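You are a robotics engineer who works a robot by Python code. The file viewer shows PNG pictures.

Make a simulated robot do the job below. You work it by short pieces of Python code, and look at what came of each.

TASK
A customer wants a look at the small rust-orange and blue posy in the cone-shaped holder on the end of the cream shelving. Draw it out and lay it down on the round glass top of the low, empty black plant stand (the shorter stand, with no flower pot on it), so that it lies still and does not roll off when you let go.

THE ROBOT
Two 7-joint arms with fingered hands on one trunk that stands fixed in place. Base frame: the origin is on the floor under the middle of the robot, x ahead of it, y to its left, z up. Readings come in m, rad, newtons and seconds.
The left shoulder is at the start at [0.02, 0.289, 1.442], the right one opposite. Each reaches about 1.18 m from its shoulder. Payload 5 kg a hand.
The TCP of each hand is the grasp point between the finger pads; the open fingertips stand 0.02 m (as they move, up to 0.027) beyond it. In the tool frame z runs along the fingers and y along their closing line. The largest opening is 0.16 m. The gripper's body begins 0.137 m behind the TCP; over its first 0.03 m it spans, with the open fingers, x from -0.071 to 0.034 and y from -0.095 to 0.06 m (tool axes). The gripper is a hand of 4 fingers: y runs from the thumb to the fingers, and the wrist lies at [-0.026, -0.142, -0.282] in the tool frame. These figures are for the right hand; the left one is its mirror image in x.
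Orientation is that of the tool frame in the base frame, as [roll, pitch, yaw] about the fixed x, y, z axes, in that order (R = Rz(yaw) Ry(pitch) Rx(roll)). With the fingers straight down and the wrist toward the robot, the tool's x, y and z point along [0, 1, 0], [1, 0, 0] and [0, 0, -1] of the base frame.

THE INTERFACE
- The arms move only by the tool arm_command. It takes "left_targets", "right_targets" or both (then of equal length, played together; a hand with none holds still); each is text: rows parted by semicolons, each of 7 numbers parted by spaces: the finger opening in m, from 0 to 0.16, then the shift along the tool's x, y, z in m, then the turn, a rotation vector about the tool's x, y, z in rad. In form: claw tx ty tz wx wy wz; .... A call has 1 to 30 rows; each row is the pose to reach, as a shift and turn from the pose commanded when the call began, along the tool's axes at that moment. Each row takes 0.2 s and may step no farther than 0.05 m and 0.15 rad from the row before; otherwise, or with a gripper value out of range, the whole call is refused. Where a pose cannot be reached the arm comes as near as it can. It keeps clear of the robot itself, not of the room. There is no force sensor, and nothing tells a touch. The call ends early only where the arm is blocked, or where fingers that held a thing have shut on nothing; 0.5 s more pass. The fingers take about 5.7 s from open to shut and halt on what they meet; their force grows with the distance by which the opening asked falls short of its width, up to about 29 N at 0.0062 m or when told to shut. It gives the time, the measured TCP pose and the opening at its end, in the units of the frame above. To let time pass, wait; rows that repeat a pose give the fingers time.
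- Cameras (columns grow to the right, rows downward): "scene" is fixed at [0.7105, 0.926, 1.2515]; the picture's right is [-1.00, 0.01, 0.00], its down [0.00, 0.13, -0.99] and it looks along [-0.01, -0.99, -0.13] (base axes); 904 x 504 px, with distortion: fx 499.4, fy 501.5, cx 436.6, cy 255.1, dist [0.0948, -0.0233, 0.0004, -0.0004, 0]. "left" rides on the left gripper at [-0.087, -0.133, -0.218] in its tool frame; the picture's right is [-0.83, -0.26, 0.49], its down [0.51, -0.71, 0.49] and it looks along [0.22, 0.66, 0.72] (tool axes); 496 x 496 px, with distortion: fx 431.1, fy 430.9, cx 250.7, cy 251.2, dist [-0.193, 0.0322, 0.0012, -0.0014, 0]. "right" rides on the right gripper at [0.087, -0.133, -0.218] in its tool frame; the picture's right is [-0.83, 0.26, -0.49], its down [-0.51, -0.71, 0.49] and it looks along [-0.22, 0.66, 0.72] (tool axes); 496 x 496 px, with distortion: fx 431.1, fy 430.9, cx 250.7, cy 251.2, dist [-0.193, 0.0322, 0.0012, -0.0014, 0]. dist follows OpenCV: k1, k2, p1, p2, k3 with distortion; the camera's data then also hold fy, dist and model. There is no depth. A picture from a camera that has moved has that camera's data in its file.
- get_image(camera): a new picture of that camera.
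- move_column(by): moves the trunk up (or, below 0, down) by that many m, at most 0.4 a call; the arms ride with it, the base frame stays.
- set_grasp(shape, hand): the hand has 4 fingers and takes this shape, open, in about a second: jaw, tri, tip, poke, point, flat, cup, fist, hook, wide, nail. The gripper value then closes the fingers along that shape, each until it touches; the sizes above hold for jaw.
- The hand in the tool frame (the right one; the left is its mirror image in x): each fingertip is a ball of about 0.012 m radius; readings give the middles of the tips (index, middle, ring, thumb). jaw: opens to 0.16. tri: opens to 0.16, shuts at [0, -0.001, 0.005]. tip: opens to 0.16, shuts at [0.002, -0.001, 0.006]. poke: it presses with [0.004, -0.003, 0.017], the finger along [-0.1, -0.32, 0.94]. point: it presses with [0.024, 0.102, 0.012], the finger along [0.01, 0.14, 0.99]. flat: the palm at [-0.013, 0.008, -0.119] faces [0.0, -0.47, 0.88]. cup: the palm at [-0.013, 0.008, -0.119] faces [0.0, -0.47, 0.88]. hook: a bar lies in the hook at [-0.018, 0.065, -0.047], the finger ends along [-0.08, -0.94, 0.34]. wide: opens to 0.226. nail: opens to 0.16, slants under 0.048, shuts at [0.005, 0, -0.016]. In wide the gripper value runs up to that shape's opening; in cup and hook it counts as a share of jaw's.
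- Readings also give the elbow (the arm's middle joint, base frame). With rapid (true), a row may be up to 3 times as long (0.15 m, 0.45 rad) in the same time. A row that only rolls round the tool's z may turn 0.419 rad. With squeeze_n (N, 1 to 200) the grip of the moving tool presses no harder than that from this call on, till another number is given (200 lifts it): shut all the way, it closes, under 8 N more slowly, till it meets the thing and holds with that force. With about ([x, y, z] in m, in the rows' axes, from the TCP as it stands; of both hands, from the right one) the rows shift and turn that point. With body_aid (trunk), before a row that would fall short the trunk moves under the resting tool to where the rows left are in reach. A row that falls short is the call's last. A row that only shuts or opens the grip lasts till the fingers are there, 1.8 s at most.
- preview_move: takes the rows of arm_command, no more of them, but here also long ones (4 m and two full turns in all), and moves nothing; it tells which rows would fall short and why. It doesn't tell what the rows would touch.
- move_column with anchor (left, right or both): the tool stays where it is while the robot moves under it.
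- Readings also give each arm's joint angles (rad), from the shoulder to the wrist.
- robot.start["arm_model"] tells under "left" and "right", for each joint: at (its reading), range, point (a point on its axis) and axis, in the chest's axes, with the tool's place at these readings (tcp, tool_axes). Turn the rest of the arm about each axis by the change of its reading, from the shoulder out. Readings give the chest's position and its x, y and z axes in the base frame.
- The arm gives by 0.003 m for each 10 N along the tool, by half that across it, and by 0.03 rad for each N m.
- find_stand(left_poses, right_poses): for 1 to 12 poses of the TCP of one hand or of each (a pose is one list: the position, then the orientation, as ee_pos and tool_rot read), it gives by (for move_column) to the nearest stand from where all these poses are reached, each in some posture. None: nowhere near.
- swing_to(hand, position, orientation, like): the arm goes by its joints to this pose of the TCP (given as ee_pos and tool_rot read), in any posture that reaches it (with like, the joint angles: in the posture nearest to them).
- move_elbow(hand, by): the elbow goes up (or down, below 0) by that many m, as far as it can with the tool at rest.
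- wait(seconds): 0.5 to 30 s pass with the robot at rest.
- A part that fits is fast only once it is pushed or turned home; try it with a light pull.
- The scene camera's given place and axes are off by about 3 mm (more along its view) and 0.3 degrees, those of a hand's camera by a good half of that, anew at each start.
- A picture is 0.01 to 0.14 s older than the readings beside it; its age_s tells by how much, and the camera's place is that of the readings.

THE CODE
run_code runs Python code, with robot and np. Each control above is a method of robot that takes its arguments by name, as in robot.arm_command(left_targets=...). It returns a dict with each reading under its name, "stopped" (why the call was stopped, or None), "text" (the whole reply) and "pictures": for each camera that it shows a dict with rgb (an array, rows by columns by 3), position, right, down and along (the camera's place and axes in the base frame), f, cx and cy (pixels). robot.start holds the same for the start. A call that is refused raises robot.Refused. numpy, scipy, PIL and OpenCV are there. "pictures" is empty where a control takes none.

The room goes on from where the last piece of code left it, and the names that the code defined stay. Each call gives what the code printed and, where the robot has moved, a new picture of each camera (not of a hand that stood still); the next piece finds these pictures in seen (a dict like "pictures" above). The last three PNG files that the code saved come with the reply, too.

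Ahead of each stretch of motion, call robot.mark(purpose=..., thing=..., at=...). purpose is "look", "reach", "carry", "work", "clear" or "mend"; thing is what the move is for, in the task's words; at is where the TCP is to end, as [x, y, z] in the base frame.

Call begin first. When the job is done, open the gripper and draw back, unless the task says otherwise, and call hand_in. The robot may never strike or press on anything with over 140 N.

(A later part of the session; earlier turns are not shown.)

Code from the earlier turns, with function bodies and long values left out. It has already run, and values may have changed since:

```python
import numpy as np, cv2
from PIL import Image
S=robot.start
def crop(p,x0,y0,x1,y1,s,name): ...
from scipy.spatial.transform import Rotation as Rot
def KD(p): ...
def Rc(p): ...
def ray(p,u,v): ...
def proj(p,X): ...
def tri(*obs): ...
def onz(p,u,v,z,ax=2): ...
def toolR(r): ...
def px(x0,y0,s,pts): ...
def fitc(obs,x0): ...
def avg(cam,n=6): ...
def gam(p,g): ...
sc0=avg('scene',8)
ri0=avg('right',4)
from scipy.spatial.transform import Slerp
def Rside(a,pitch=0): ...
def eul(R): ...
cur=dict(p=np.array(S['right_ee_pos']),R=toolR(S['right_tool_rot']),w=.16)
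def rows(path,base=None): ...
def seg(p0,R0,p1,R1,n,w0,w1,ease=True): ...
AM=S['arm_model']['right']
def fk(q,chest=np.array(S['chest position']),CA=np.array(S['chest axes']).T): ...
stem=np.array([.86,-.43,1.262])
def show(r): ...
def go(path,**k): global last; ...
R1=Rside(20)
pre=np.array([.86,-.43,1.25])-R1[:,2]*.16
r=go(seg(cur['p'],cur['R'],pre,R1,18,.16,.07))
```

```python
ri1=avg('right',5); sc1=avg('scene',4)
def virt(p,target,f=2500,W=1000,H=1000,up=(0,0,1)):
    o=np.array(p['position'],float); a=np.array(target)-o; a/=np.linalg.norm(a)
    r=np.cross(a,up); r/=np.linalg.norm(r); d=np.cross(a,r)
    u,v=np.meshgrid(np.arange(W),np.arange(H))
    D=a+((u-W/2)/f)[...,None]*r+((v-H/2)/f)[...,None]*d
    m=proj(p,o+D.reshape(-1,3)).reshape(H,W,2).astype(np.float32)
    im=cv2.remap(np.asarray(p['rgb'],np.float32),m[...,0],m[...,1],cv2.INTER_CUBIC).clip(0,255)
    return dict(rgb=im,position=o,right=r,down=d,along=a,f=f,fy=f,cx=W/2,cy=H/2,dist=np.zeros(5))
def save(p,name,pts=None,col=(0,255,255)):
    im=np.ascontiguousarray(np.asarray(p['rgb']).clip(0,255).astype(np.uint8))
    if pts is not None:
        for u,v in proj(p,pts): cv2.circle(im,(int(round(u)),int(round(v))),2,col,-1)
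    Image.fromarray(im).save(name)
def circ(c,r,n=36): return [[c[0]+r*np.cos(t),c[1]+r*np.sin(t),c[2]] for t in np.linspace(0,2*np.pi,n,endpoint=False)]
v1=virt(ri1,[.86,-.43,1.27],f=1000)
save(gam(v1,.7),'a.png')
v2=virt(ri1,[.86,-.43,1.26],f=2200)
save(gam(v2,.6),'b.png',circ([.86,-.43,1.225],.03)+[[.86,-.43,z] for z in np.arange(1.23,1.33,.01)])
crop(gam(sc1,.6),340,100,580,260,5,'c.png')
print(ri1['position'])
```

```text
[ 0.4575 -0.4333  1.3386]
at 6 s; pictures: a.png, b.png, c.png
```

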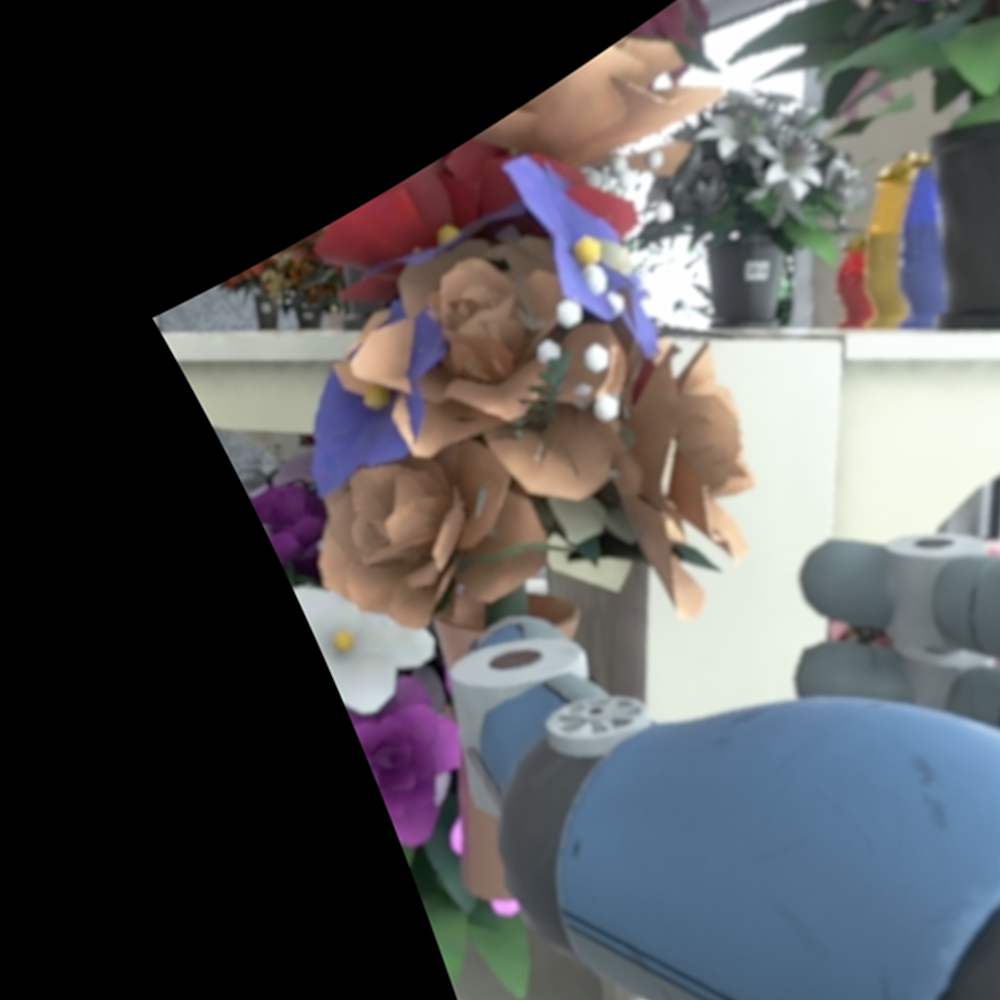

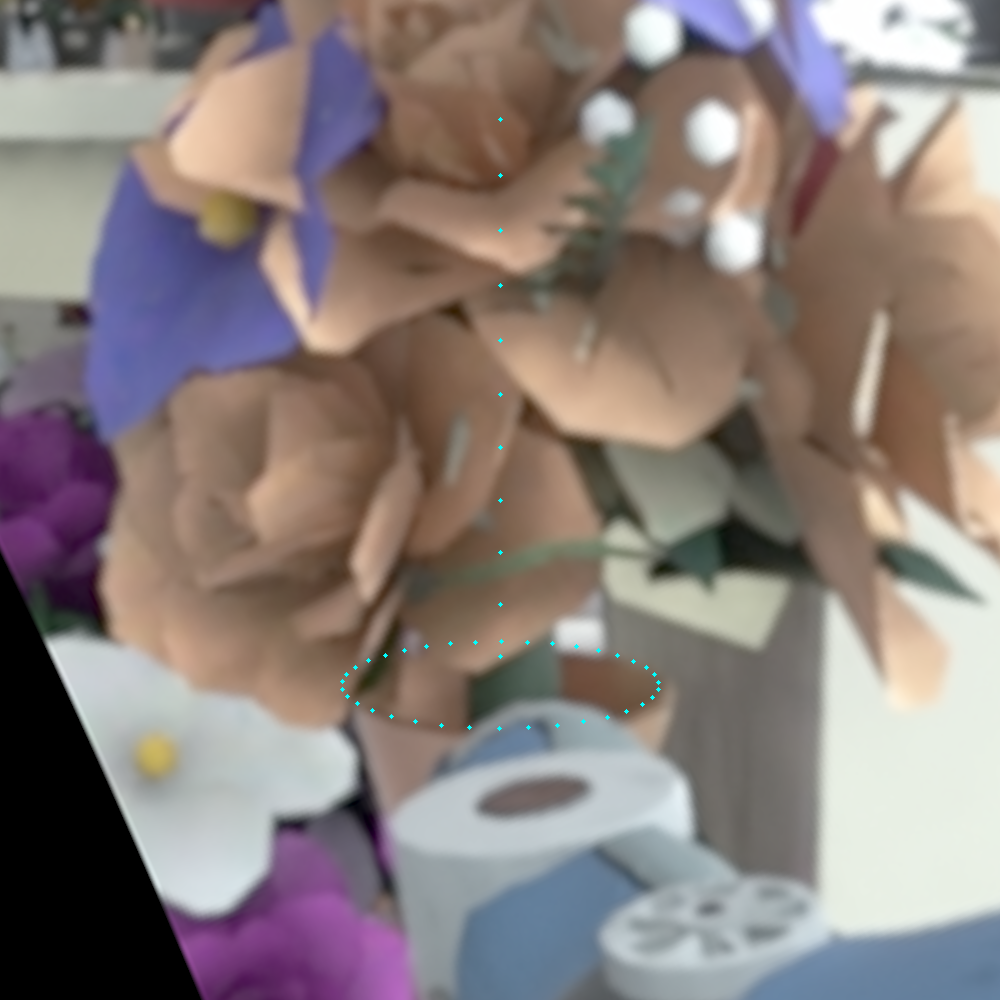

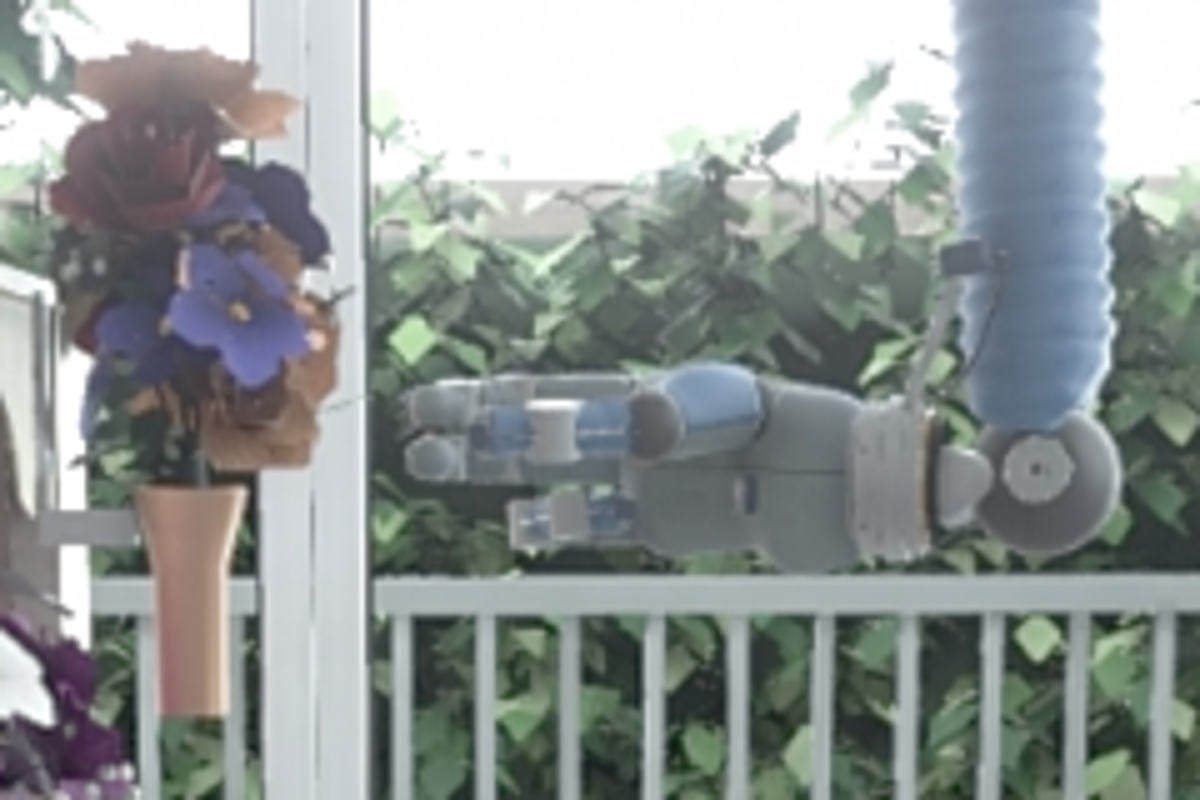

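```python
def S13(u,v): return (sc0,340+u/13-.5,135+v/13-.5)
def R8(u,v): return (ri0,145+u/8-.5,100+v/8-.5)
print('rim c',tri((v2,515,692),S13(497,815)))
print('blue eye left',tri((v2,228,216),S13(625,357)))
print('blue eye top',tri((v1,587,250),R8(812,266)))
print('left rose c',tri((v2,225,510),S13(670,600)))
print('left rose low',tri((v2,325,725),S13(800,755)),tri((v2,325,725),R8(175,660)))
print('right rose tip',tri((v2,915,705),R8(650,865)))
print('right rose c',tri((v1,745,450),R8(900,670)))
print('mid rose low',tri((v2,660,447),R8(570,660)))
print('fern tip',tri((v2,560,550),S13(960,578)))
print('white ball',tri((v2,733,242),R8(625,607)),tri((v2,713,132),R8(642,543)))
print('leaf',tri((v2,710,588),R8(522,770)))
v0=virt(ri0,[.86,-.43,1.27],f=3000); save(gam(v0,.9),'a.png',circ([.86,-.4325,1.224],.03)+[[.86,-.4325,z] for z in np.arange(1.23,1.33,.01)])
save(gam(v2,.45),'b.png')
```

```text
rim c (array([ 0.8606, -0.4328,  1.2243]), [0.0015, 0.0015])
blue eye left (array([ 0.8287, -0.3846,  1.3153]), [0.0007, 0.0007])
blue eye top (array([ 0.8181, -0.4582,  1.3661]), [0.0026, 0.0026])
left rose c (array([ 0.8202, -0.384 ,  1.2675]), [0.0015, 0.0015])
left rose low (array([ 0.7959, -0.4025,  1.2371]), [0.0013, 0.0013]) (array([ 0.7927, -0.4013,  1.2366]), [0.0015, 0.0015])
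right rose tip (array([ 0.8132, -0.4976,  1.2345]), [0.0023, 0.0023])
right rose c (array([ 0.8279, -0.5164,  1.2949]), [0.0049, 0.0049])
mid rose low (array([ 0.8006, -0.4575,  1.2802]), [0.0018, 0.0018])
fern tip (array([ 0.7648, -0.4393,  1.2728]), [0.0014, 0.0014])
white ball (array([ 0.7815, -0.4623,  1.3139]), [0.0024, 0.0024]) (array([ 0.7788, -0.4586,  1.3299]), [0.0027, 0.0027])
leaf (array([ 0.7919, -0.4631,  1.2594]), [0.0002, 0.0002])
at 6 s; pictures: a.png, b.png
```

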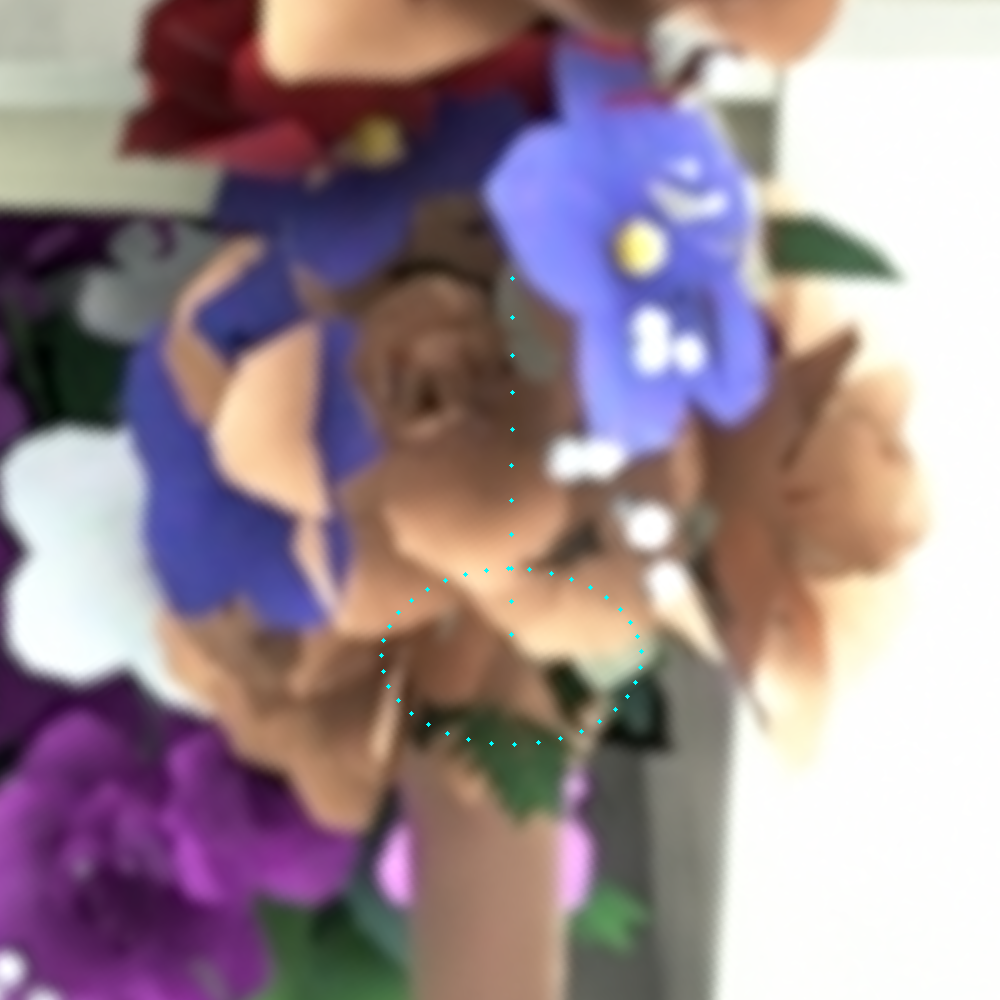

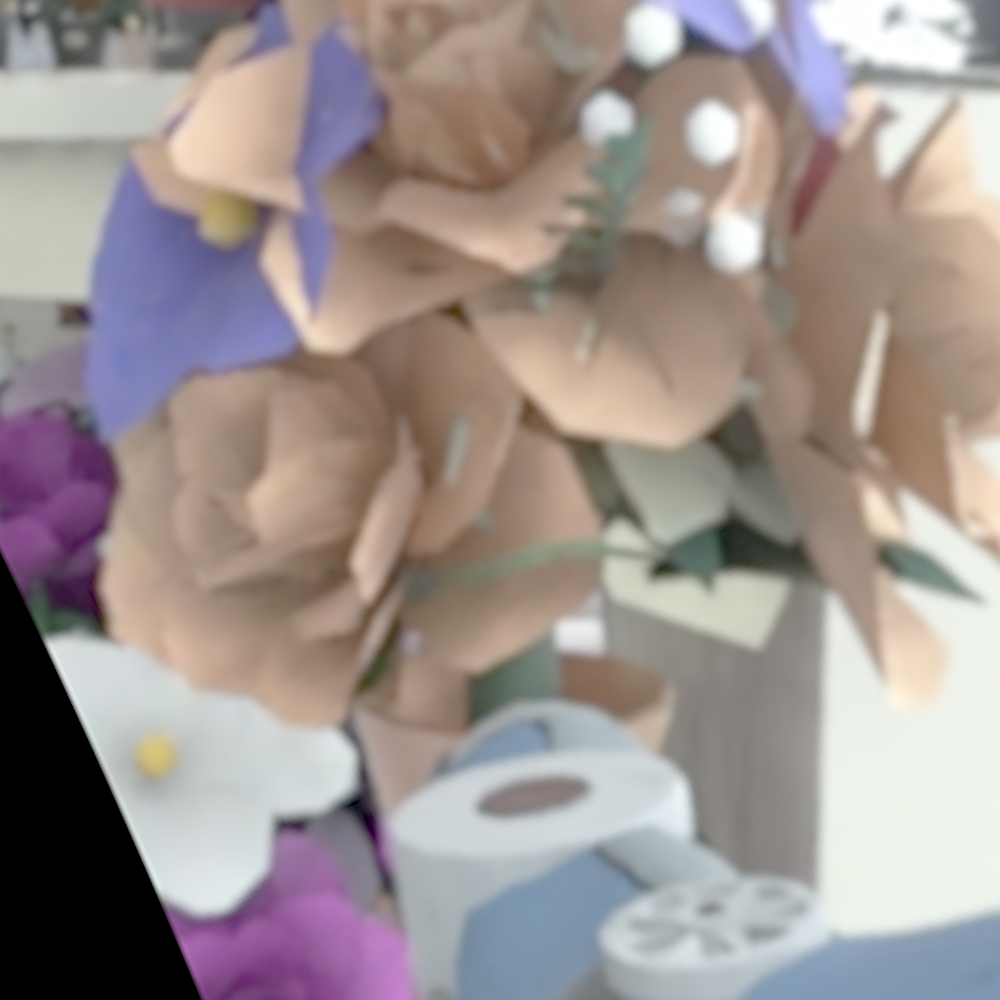

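```python
stem=np.array([.8606,-.4328,1.254])
robot.mark(purpose='reach',thing='rust-orange and blue posy',at=stem.round(3).tolist())
r=go(seg(cur['p'],cur['R'],stem-R1[:,2]*.048,R1,9,.07,.046))
ri2=avg('right',3); sc2=avg('scene',5)
save(gam(virt(ri2,[.86,-.43,1.27],f=1100),.7),'a.png',circ([.8606,-.4328,1.224],.03)+[[.8287,-.3846,1.3153],[.7815,-.4623,1.3139],[.8132,-.4976,1.2345]])
def sbs(ps,box,s,name,g=.6):
    Image.fromarray(np.hstack([cv2.resize(gam(p,g)['rgb'][box[1]:box[3],box[0]:box[2]],None,fx=s,fy=s,interpolation=cv2.INTER_CUBIC) for p in ps]).clip(0,255).astype(np.uint8)).save(name)
sbs([sc1,sc2],(340,100,440,250),6,'b.png')
```

```text
{'stopped': None, 'time_s': 8.2, 'left_ee_pos': [0.6638, -0.0916, 1.4624], 'right_ee_pos': [0.8009, -0.4685, 1.2505], 'right_tool_rot': [2.998, -1.569, 0.432], 'right_width': 0.0582, 'right_shape': 'tri', 'right_fingertips': [[0.0172, 0.0482, 0.0068], [-0.0153, 0.0485, 0.0068], [-0.045, -0.0109, -0.0916], [-0.0028, -0.0351, 0.0044]], 'right_joint angles': [2.124, 0.379, 0.002, 1.998, 0.031, 1.489, 1.367], 'right_elbow': [0.3918, -0.4556, 1.6297], "right joints allow a turn about the tool's z of": [4.363, -1.047], 'chest position': [0.0064, -0.0093, 1.4402]}
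err [-0.0146 -0.0193 -0.0035] [-0.061 -0.002 -0.   ]
at 8 s; pictures: scene, right, a.png, b.png
```

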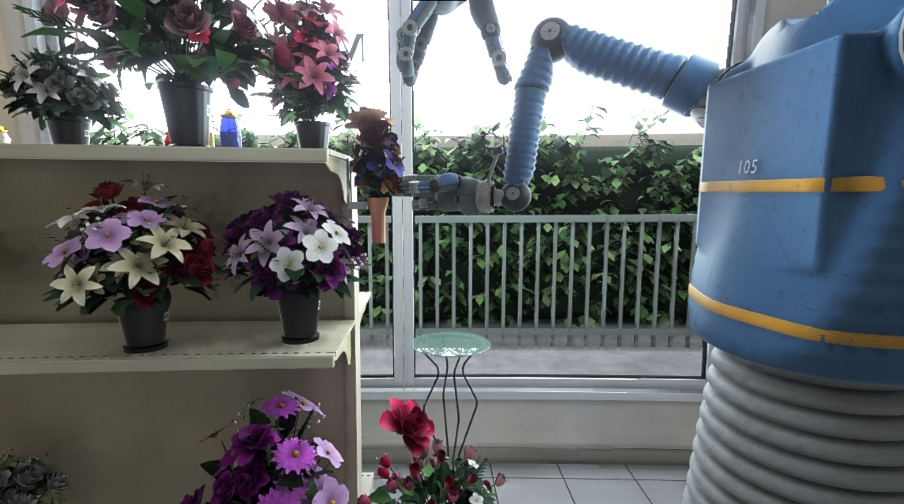

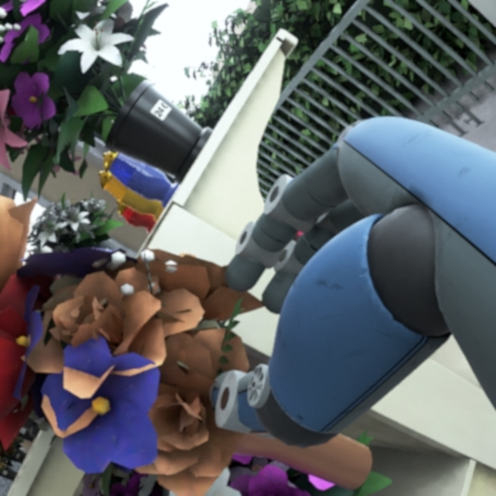

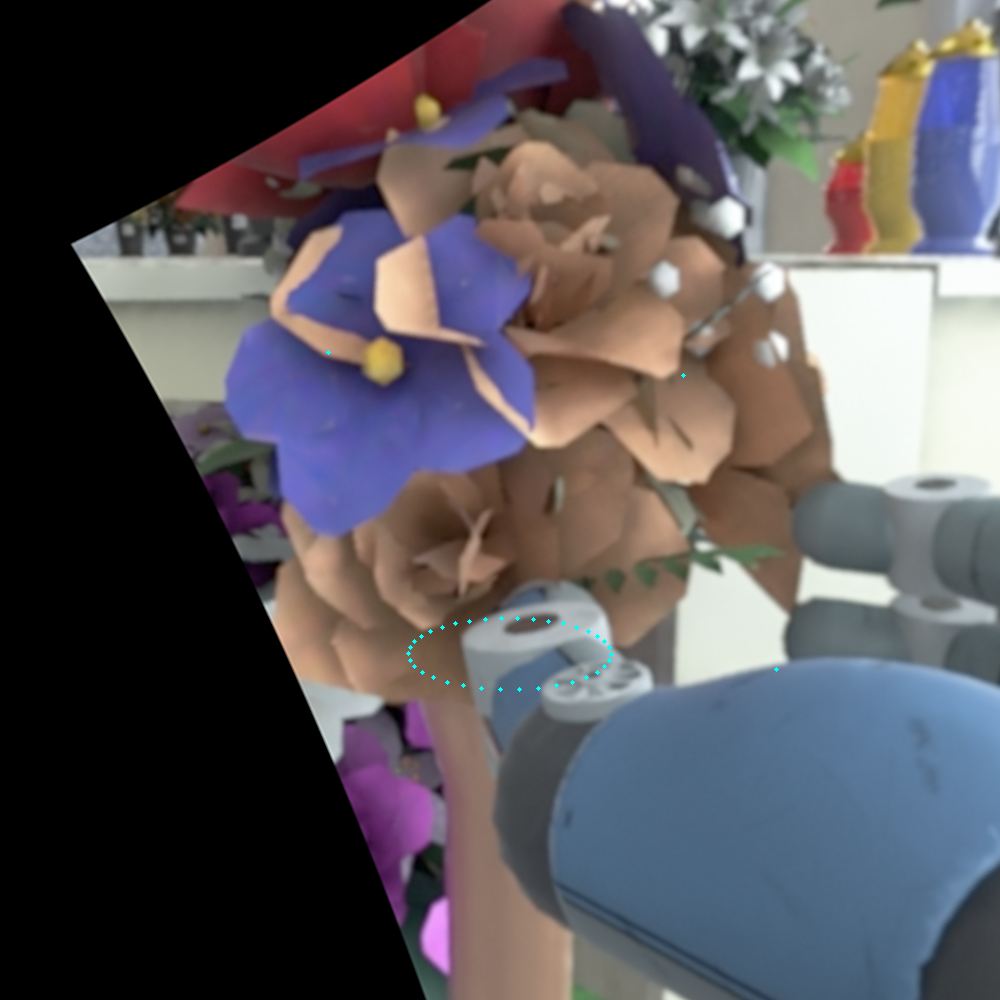

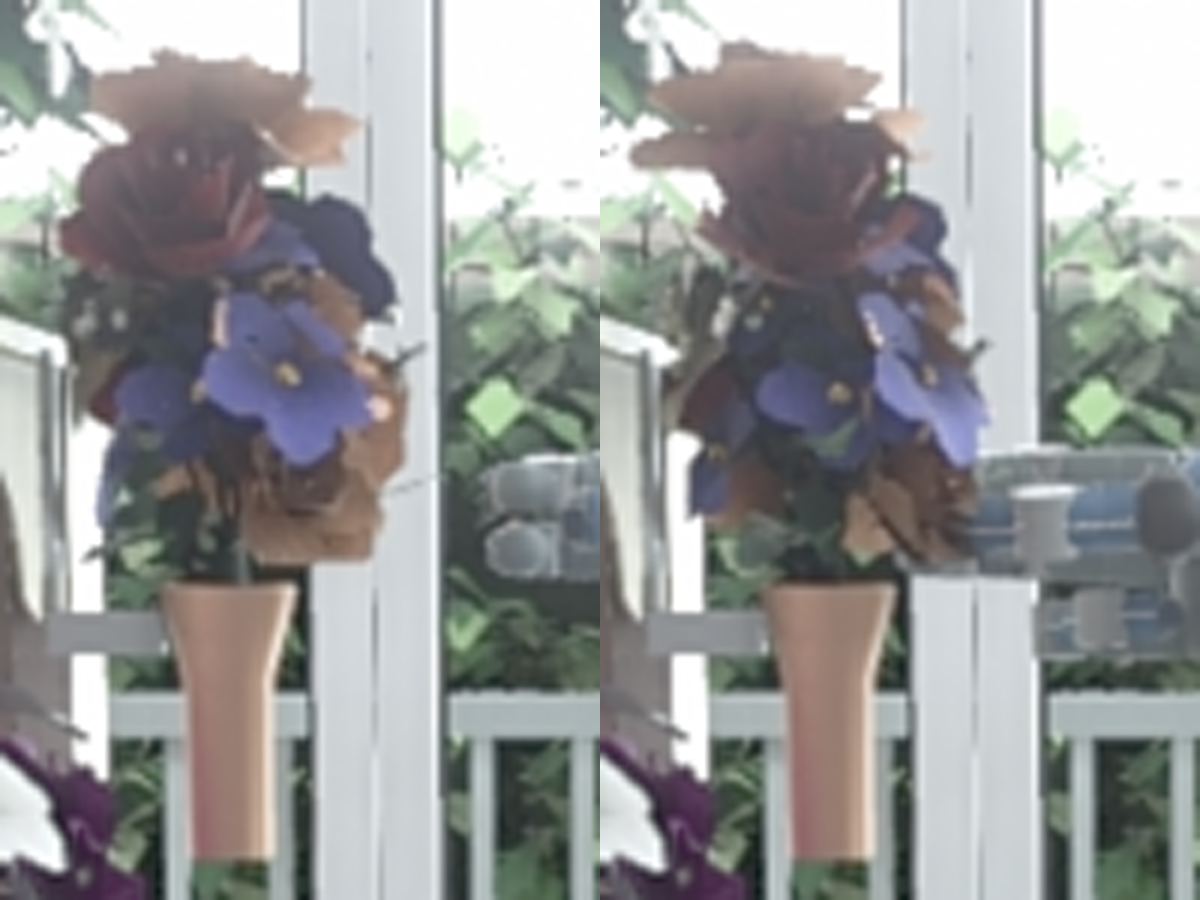

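```python
from scipy.interpolate import PchipInterpolator
def curve(keys,ns):
    # keys: (w,p,R); ns rows between keys
    t=np.r_[0,np.cumsum(ns)]; R0=keys[0][2]
    Y=np.array([[k[0],*k[1],*Rot.from_matrix(R0.T@k[2]).as_rotvec()] for k in keys])
    f=PchipInterpolator(t,Y)
    return [(float(y[0]),y[1:4],R0@Rot.from_rotvec(y[4:]).as_matrix()) for y in f(np.arange(1,t[-1]+1))]
def here(): return (cur['w'],cur['p'],cur['R'])
R2=Rside(0); pre2=np.array([.715,-.452,1.32])
robot.mark(purpose='mend',thing='rust-orange and blue posy',at=pre2.tolist())
r=go(curve([(.07,cur['p'],R1),(.07,cur['p']-R1[:,2]*.06+[0,-.003,0],R1),(.13,pre2,R2)],[4,6]))
ri3=avg('right',3); sc3=avg('scene',6); le3=avg('left',3)
v3=virt(ri3,[.86,-.43,1.33],f=1400)
save(gam(v3,.7),'a.png',circ([.8606,-.4328,1.224],.03)+[[.8606,-.4328,z] for z in np.arange(1.23,1.46,.01)]+[[.8606,-.4328+y,1.31] for y in np.arange(-.12,.121,.01)])
sbs([sc1,sc3],(340,100,440,250),6,'b.png')
save(le3,'c.png')
```

```text
{'stopped': None, 'time_s': 10.8, 'left_ee_pos': [0.663, -0.0911, 1.4615], 'right_ee_pos': [0.7134, -0.4495, 1.3212], 'right_tool_rot': [-2.801, -1.563, -0.347], 'right_width': 0.1287, 'right_shape': 'tri', 'right_fingertips': [[0.015, 0.0768, 0.0068], [-0.0157, 0.0764, 0.0065], [-0.0447, -0.0111, -0.0866], [-0.0002, -0.0789, 0.0042]], 'right_joint angles': [2.274, 0.363, 0.169, 2.271, 0.454, 1.731, 1.246], 'right_elbow': [0.3601, -0.4427, 1.6885], "right joints allow a turn about the tool's z of": [2.618, -1.571], 'chest position': [0.0113, -0.0031, 1.4413]}
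err [-0.0016  0.0025  0.0012] [-0.006 -0.007  0.003]
at 11 s; pictures: scene, right, a.png, b.png, c.png
```

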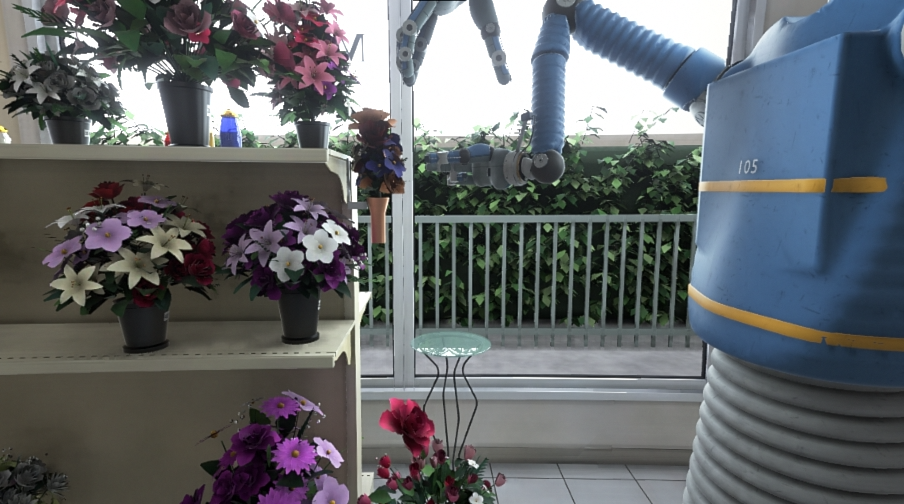

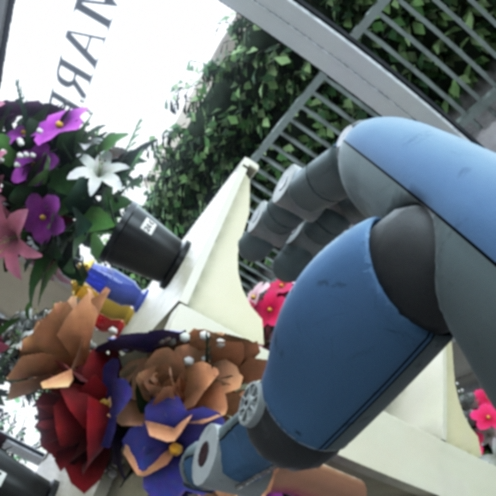

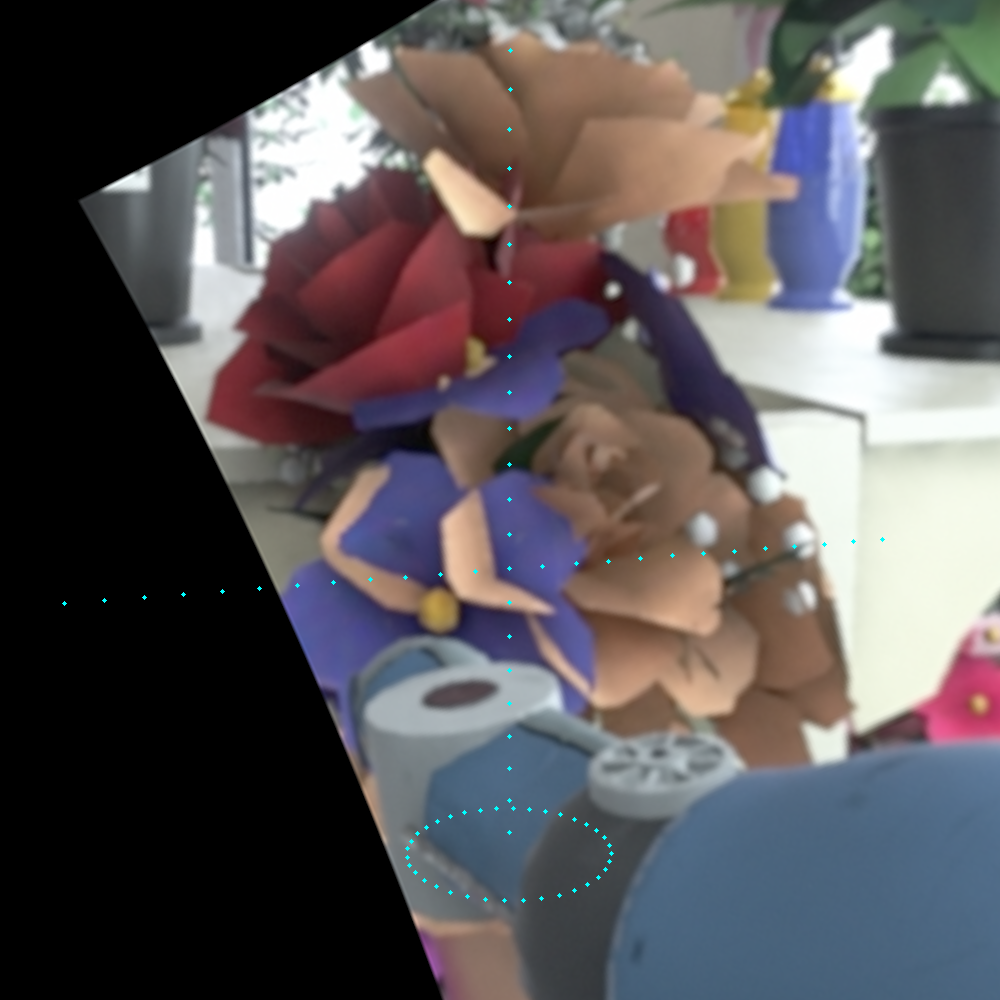

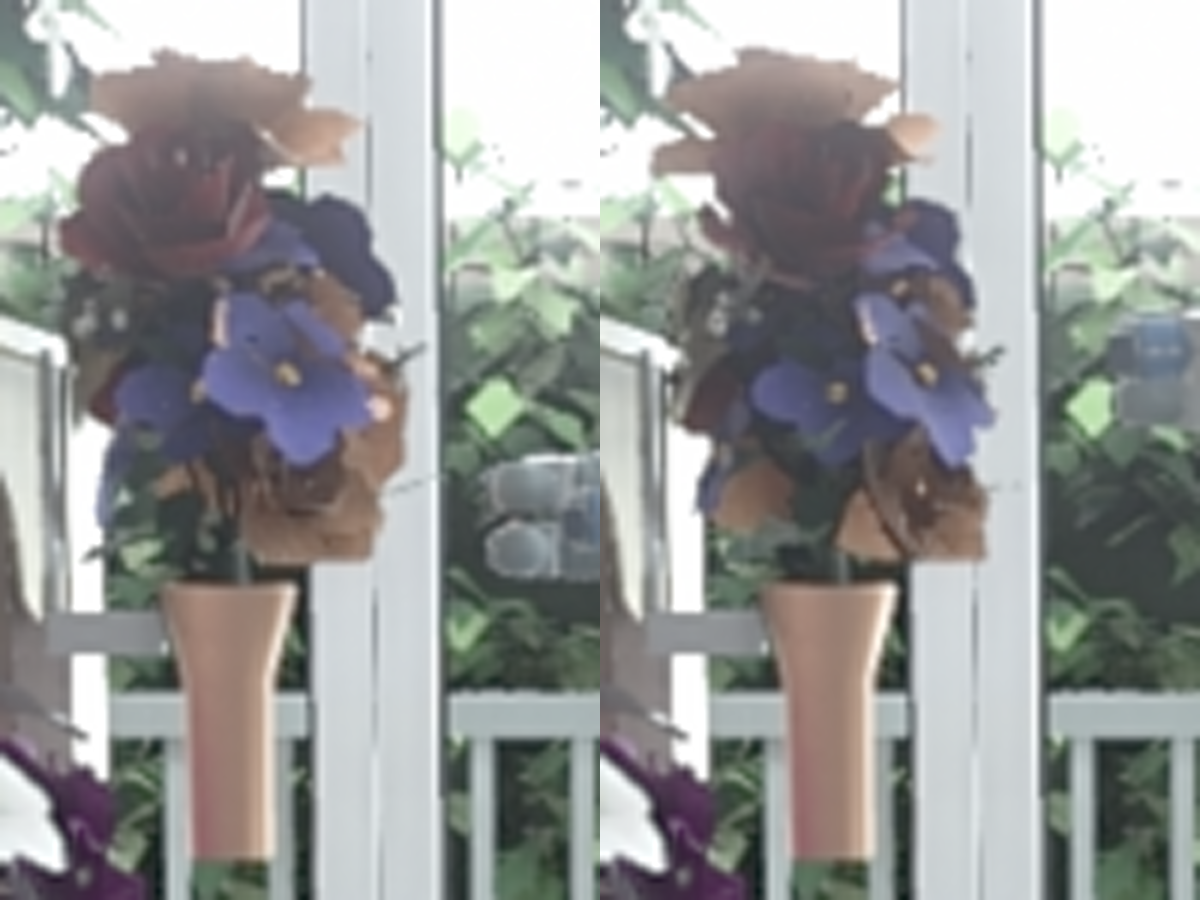

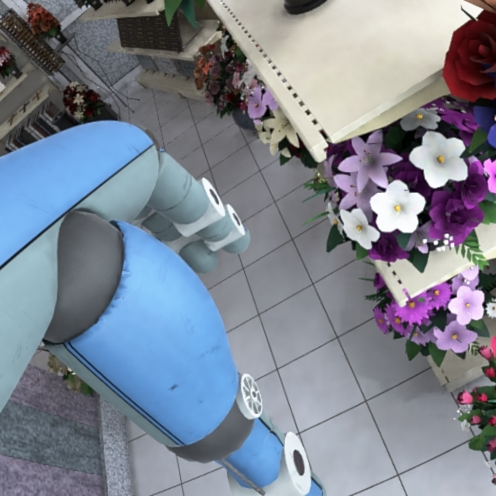

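```python
G=np.array([.860,-.449,1.312])
robot.mark(purpose='reach',thing='rust-orange and blue posy',at=G.tolist())
r=robot.set_grasp(shape='wide',hand='right'); show(r)
r=go(seg(cur['p'],cur['R'],G,R2,10,.215,.215))
ri4=avg('right',3); sc4=avg('scene',5)
v4=virt(ri4,[.86,-.45,1.33],f=800)
save(gam(v4,.7),'a.png')
sbs([sc3,sc4],(340,100,440,250),6,'b.png')
```

```text
{'stopped': None, 'time_s': 11.7, 'left_ee_pos': [0.6636, -0.092, 1.4618], 'right_ee_pos': [0.7136, -0.4502, 1.3213], 'right_tool_rot': [-1.811, -1.566, -1.33], 'right_width': 0.2179, 'right_shape': 'wide', 'right_fingertips': [[0.0108, 0.1225, -0.0202], [-0.019, 0.1194, -0.0173], [-0.0486, 0.1198, -0.0217], [-0.0007, -0.1269, -0.0204]], 'right_joint angles': [2.271, 0.363, 0.168, 2.271, 0.447, 1.738, 1.251], 'right_elbow': [0.3637, -0.4408, 1.6868], 'chest position': [0.0114, -0.0034, 1.442]}
{'stopped': None, 'time_s': 14.2, 'left_ee_pos': [0.6641, -0.0923, 1.4614], 'right_ee_pos': [0.8584, -0.4468, 1.3145], 'right_tool_rot': [-1.147, -1.569, -1.99], 'right_width': 0.2148, 'right_shape': 'wide', 'right_fingertips': [[0.0111, 0.119, -0.015], [-0.0198, 0.1185, -0.0139], [-0.0486, 0.1207, -0.0204], [0.0003, -0.1212, -0.0166]], 'right_joint angles': [2.162, 0.316, 0.234, 1.874, 0.473, 1.485, 1.114], 'right_elbow': [0.3937, -0.4215, 1.651], "right joints allow a turn about the tool's z of": [2.094, -4.712], 'chest position': [0.0113, -0.0034, 1.4421]}
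err [-0.0016  0.0022  0.0025] [0.005 0.001 0.002]
at 14 s; pictures: scene, right, a.png, b.png
```

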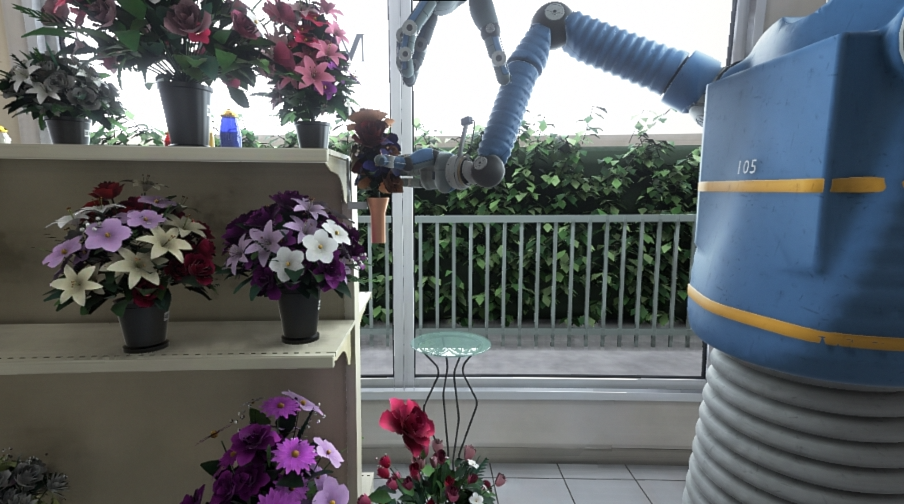

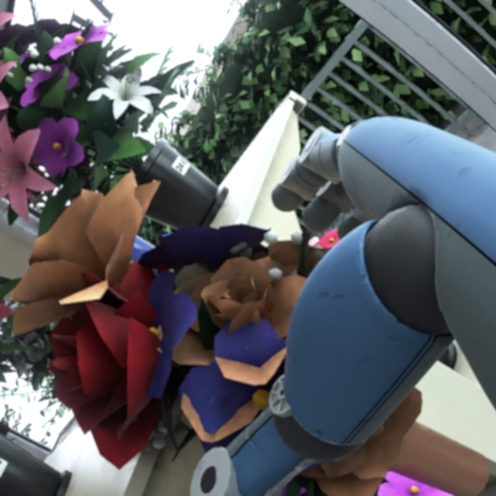

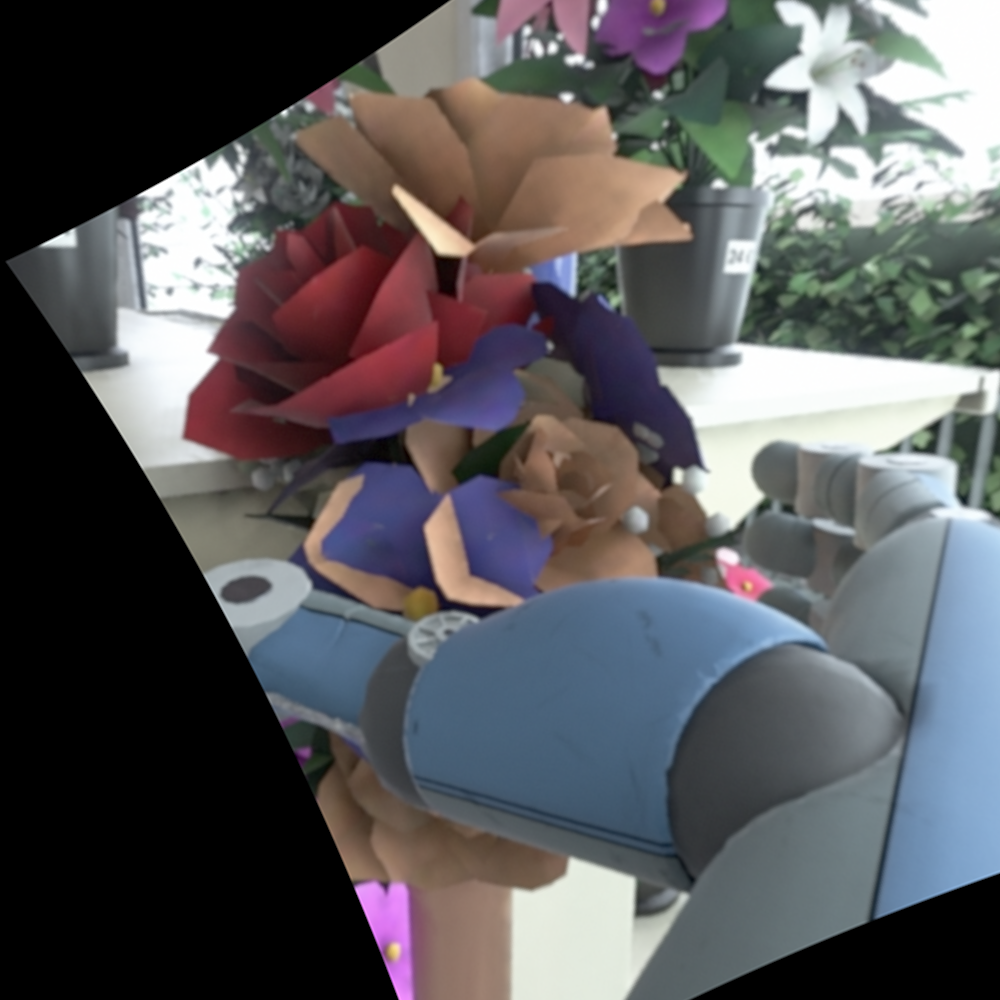

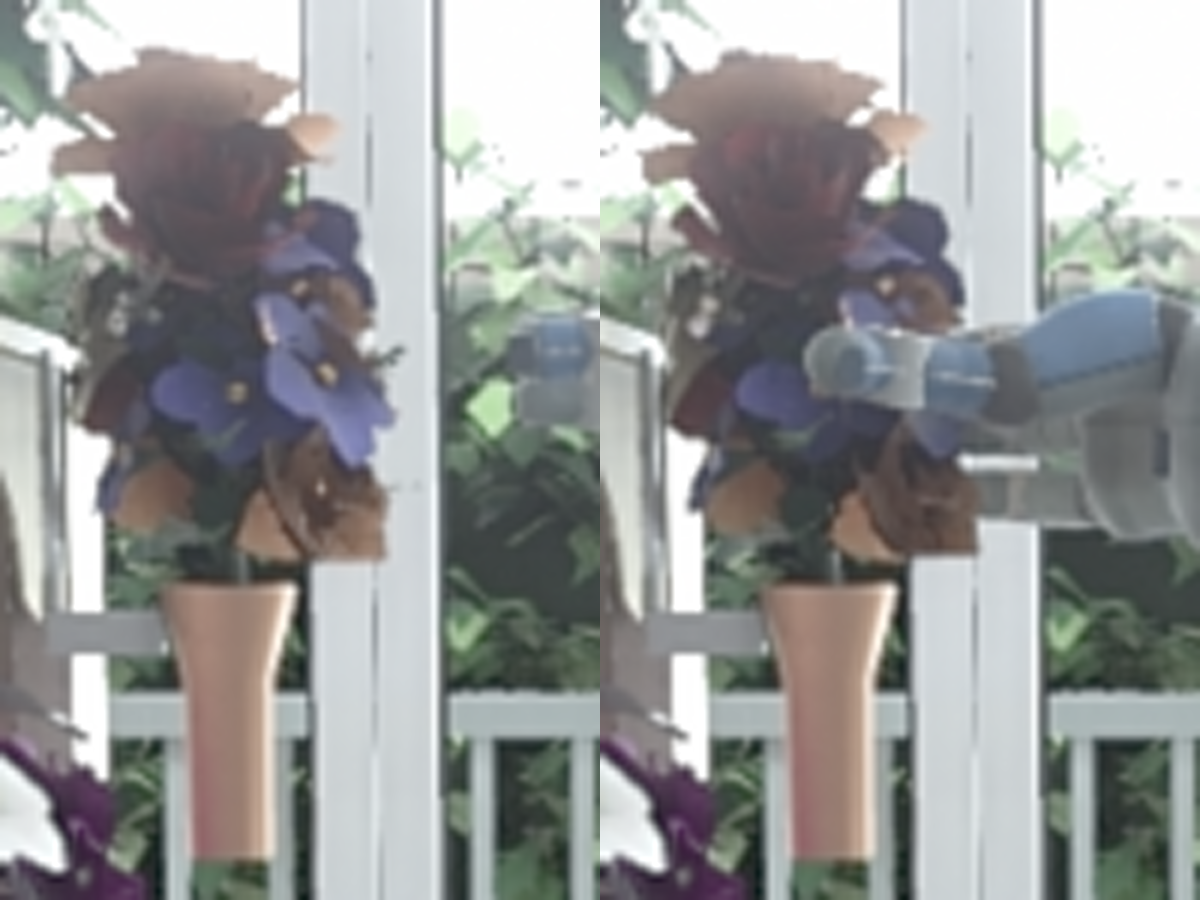

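```python
r=go([(0,G,R2)]*2,squeeze_n=8)
print(r['text'])
ri5=avg('right',3); sc5=avg('scene',5)
v5=virt(ri5,[.86,-.45,1.33],f=800)
save(gam(v5,.7),'a.png')
sbs([sc4,sc5],(340,100,440,250),6,'b.png')
```

```text
{'stopped': None, 'time_s': 17.6, 'left_ee_pos': [0.6638, -0.0926, 1.4616], 'right_ee_pos': [0.857, -0.4482, 1.3145], 'right_tool_rot': [-2.906, -1.57, -0.231], 'right_width': 0.1827, 'right_shape': 'wide', 'right_fingertips': [[0.0111, 0.0859, 0.0072], [-0.0188, 0.0828, 0.0063], [-0.0495, 0.0852, 0.0002], [0.0003, -0.1212, -0.0166]], 'right_joint angles': [2.162, 0.316, 0.232, 1.874, 0.473, 1.487, 1.11], 'right_elbow': [0.3926, -0.42, 1.6519], "right joints allow a turn about the tool's z of": [2.094, -4.712], 'chest position': [0.0105, -0.004, 1.4412]}
err [-0.003   0.0008  0.0025] [ 0.005 -0.001  0.   ]
time_s: 17.6
left_ee_pos: [0.6638, -0.0926, 1.4616]
left_tool_rot: [-3.14, -0.001, 1.572]
left_width: 0.1595
left_shape: jaw
left_fingertips: [[-0.011, 0.0909, 0.0049], [0.0189, 0.0917, 0.0059], [0.0478, 0.093, -0.0002], [0.0001, -0.0936, 0.0027]]
left_joint angles: [2.431, 0.113, 1.178, 1.508, 1.815, 1.223, -1.831]
left_elbow: [0.3208, 0.3071, 1.7751]
right_ee_pos: [0.857, -0.4482, 1.3145]
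right_tool_rot: [-2.906, -1.57, -0.231]
right_width: 0.1827
right_shape: wide
right_fingertips: [[0.0111, 0.0859, 0.0072], [-0.0188, 0.0828, 0.0063], [-0.0495, 0.0852, 0.0002], [0.0003, -0.1212, -0.0166]]
right_joint angles: [2.162, 0.316, 0.232, 1.874, 0.473, 1.487, 1.11]
right_elbow: [0.3926, -0.42, 1.6519]
right joints allow a turn about the tool's z of: [2.094, -4.712]
trunk travel left (down, up): [-0.444, 0.246]
chest position: [0.0105, -0.004, 1.4412]
chest axes: [[1.0, -0.0001, -0.0076], [0.0001, 1.0, 0.0024], [0.0076, -0.0024, 1.0]]
at 18 s; pictures: scene, right, a.png, b.png
```

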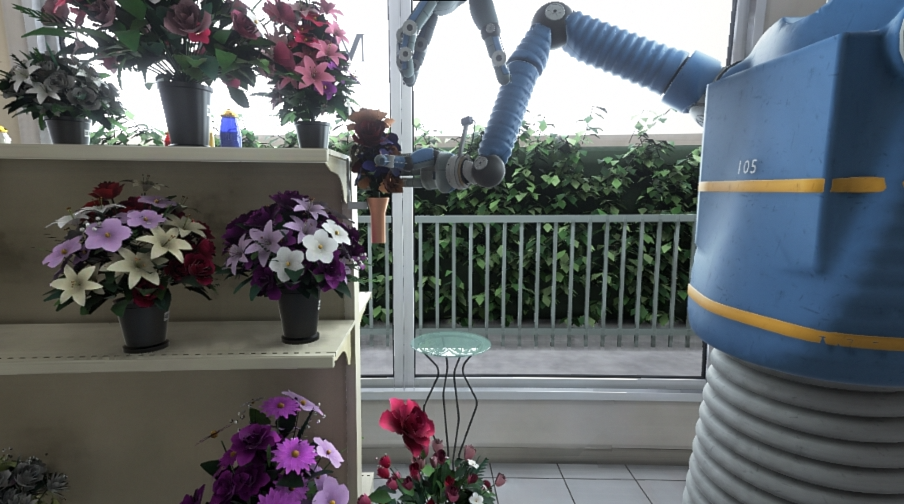

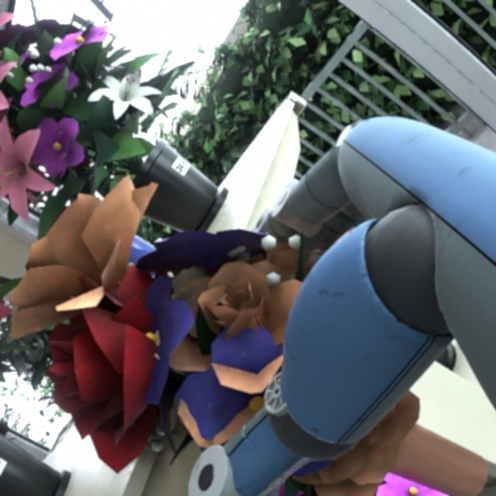

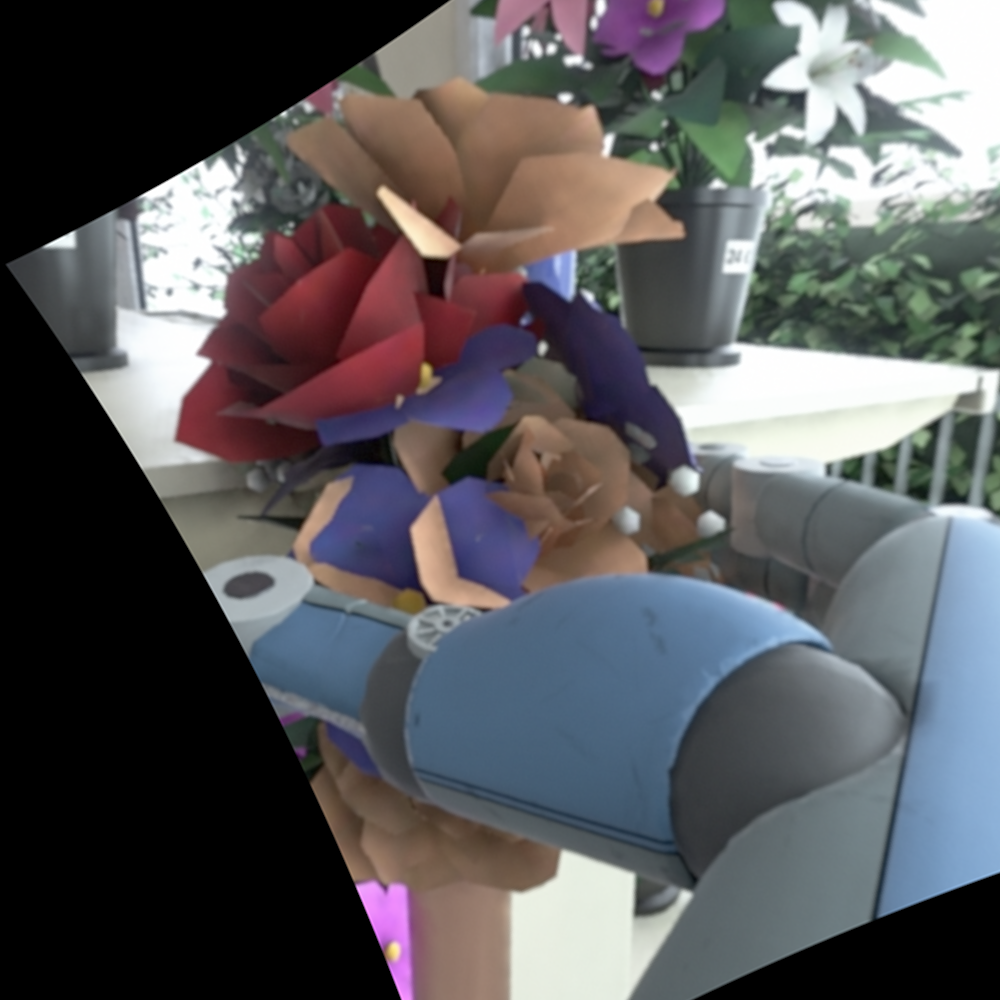

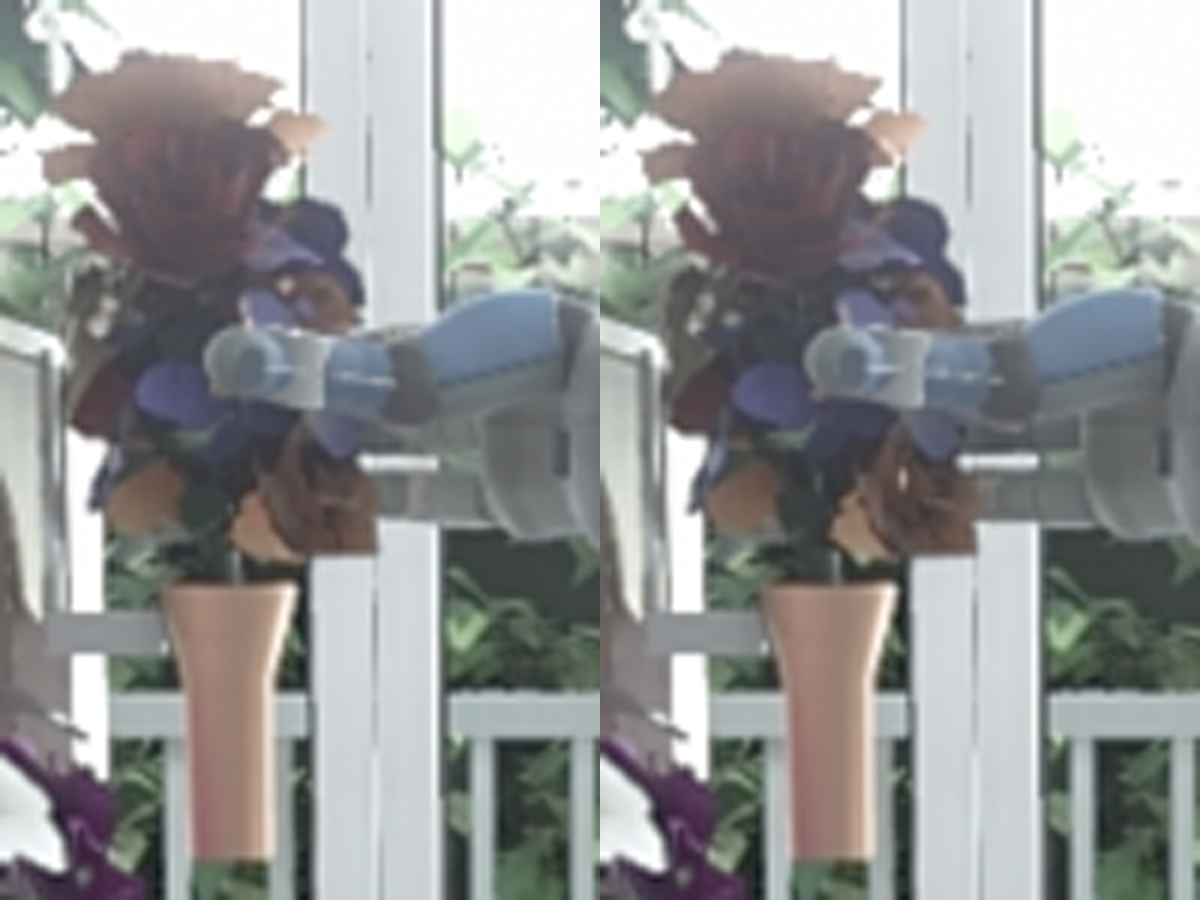

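```python
def SB(p,u,v): return (p,340+(u%600)/6-.5,100+v/6-.5)
Tp=np.array(r['right_ee_pos']);TR=toolR(r['right_tool_rot'])
def tl(X): return (TR.T@(np.array(X)-Tp)).round(4)
for n,a,b in[('IP',(250,585),(905,336)),('MCP',(445,630),(1005,338)),('blue eye',(410,602),(905,372)),('blue2 eye',(424,377),(887,286)),('blue edge',(350,480),(843,298)),('red lip',(178,440),(790,280))]:
    X,e=tri((v5,*a),SB(sc5,*b)); print(n,X,e,tl(X))
print(tl([.864,-.430,1.314]))
crop(gam(ri5,.7),140,290,400,496,4.5,'a.png')
crop(gam(ri4,.7),140,290,400,496,4.5,'b.png')
le5=avg('left',3); crop(gam(le5,.7),376,0,496,260,4,'c.png')
```

```text
IP [ 0.8195 -0.3572  1.3315] [0.001, 0.001] [ 0.017  -0.0912 -0.0371]
MCP [ 0.7785 -0.3872  1.331 ] [0.0007, 0.0007] [ 0.0164 -0.0614 -0.0782]
blue eye [ 0.8229 -0.3993  1.3179] [0.0001, 0.0001] [ 0.0034 -0.0491 -0.0339]
blue2 eye [ 0.8333 -0.4121  1.3657] [0.0108, 0.0108] [ 0.0512 -0.0362 -0.0236]
blue edge [ 0.8482 -0.3933  1.3478] [0.0008, 0.0008] [ 0.0333 -0.0549 -0.0086]
red lip [ 0.8668 -0.3524  1.3561] [0.0035, 0.0035] [ 0.0416 -0.0958  0.0102]
[-0.0005 -0.0182  0.0071]
at 18 s; pictures: a.png, b.png, c.png
```

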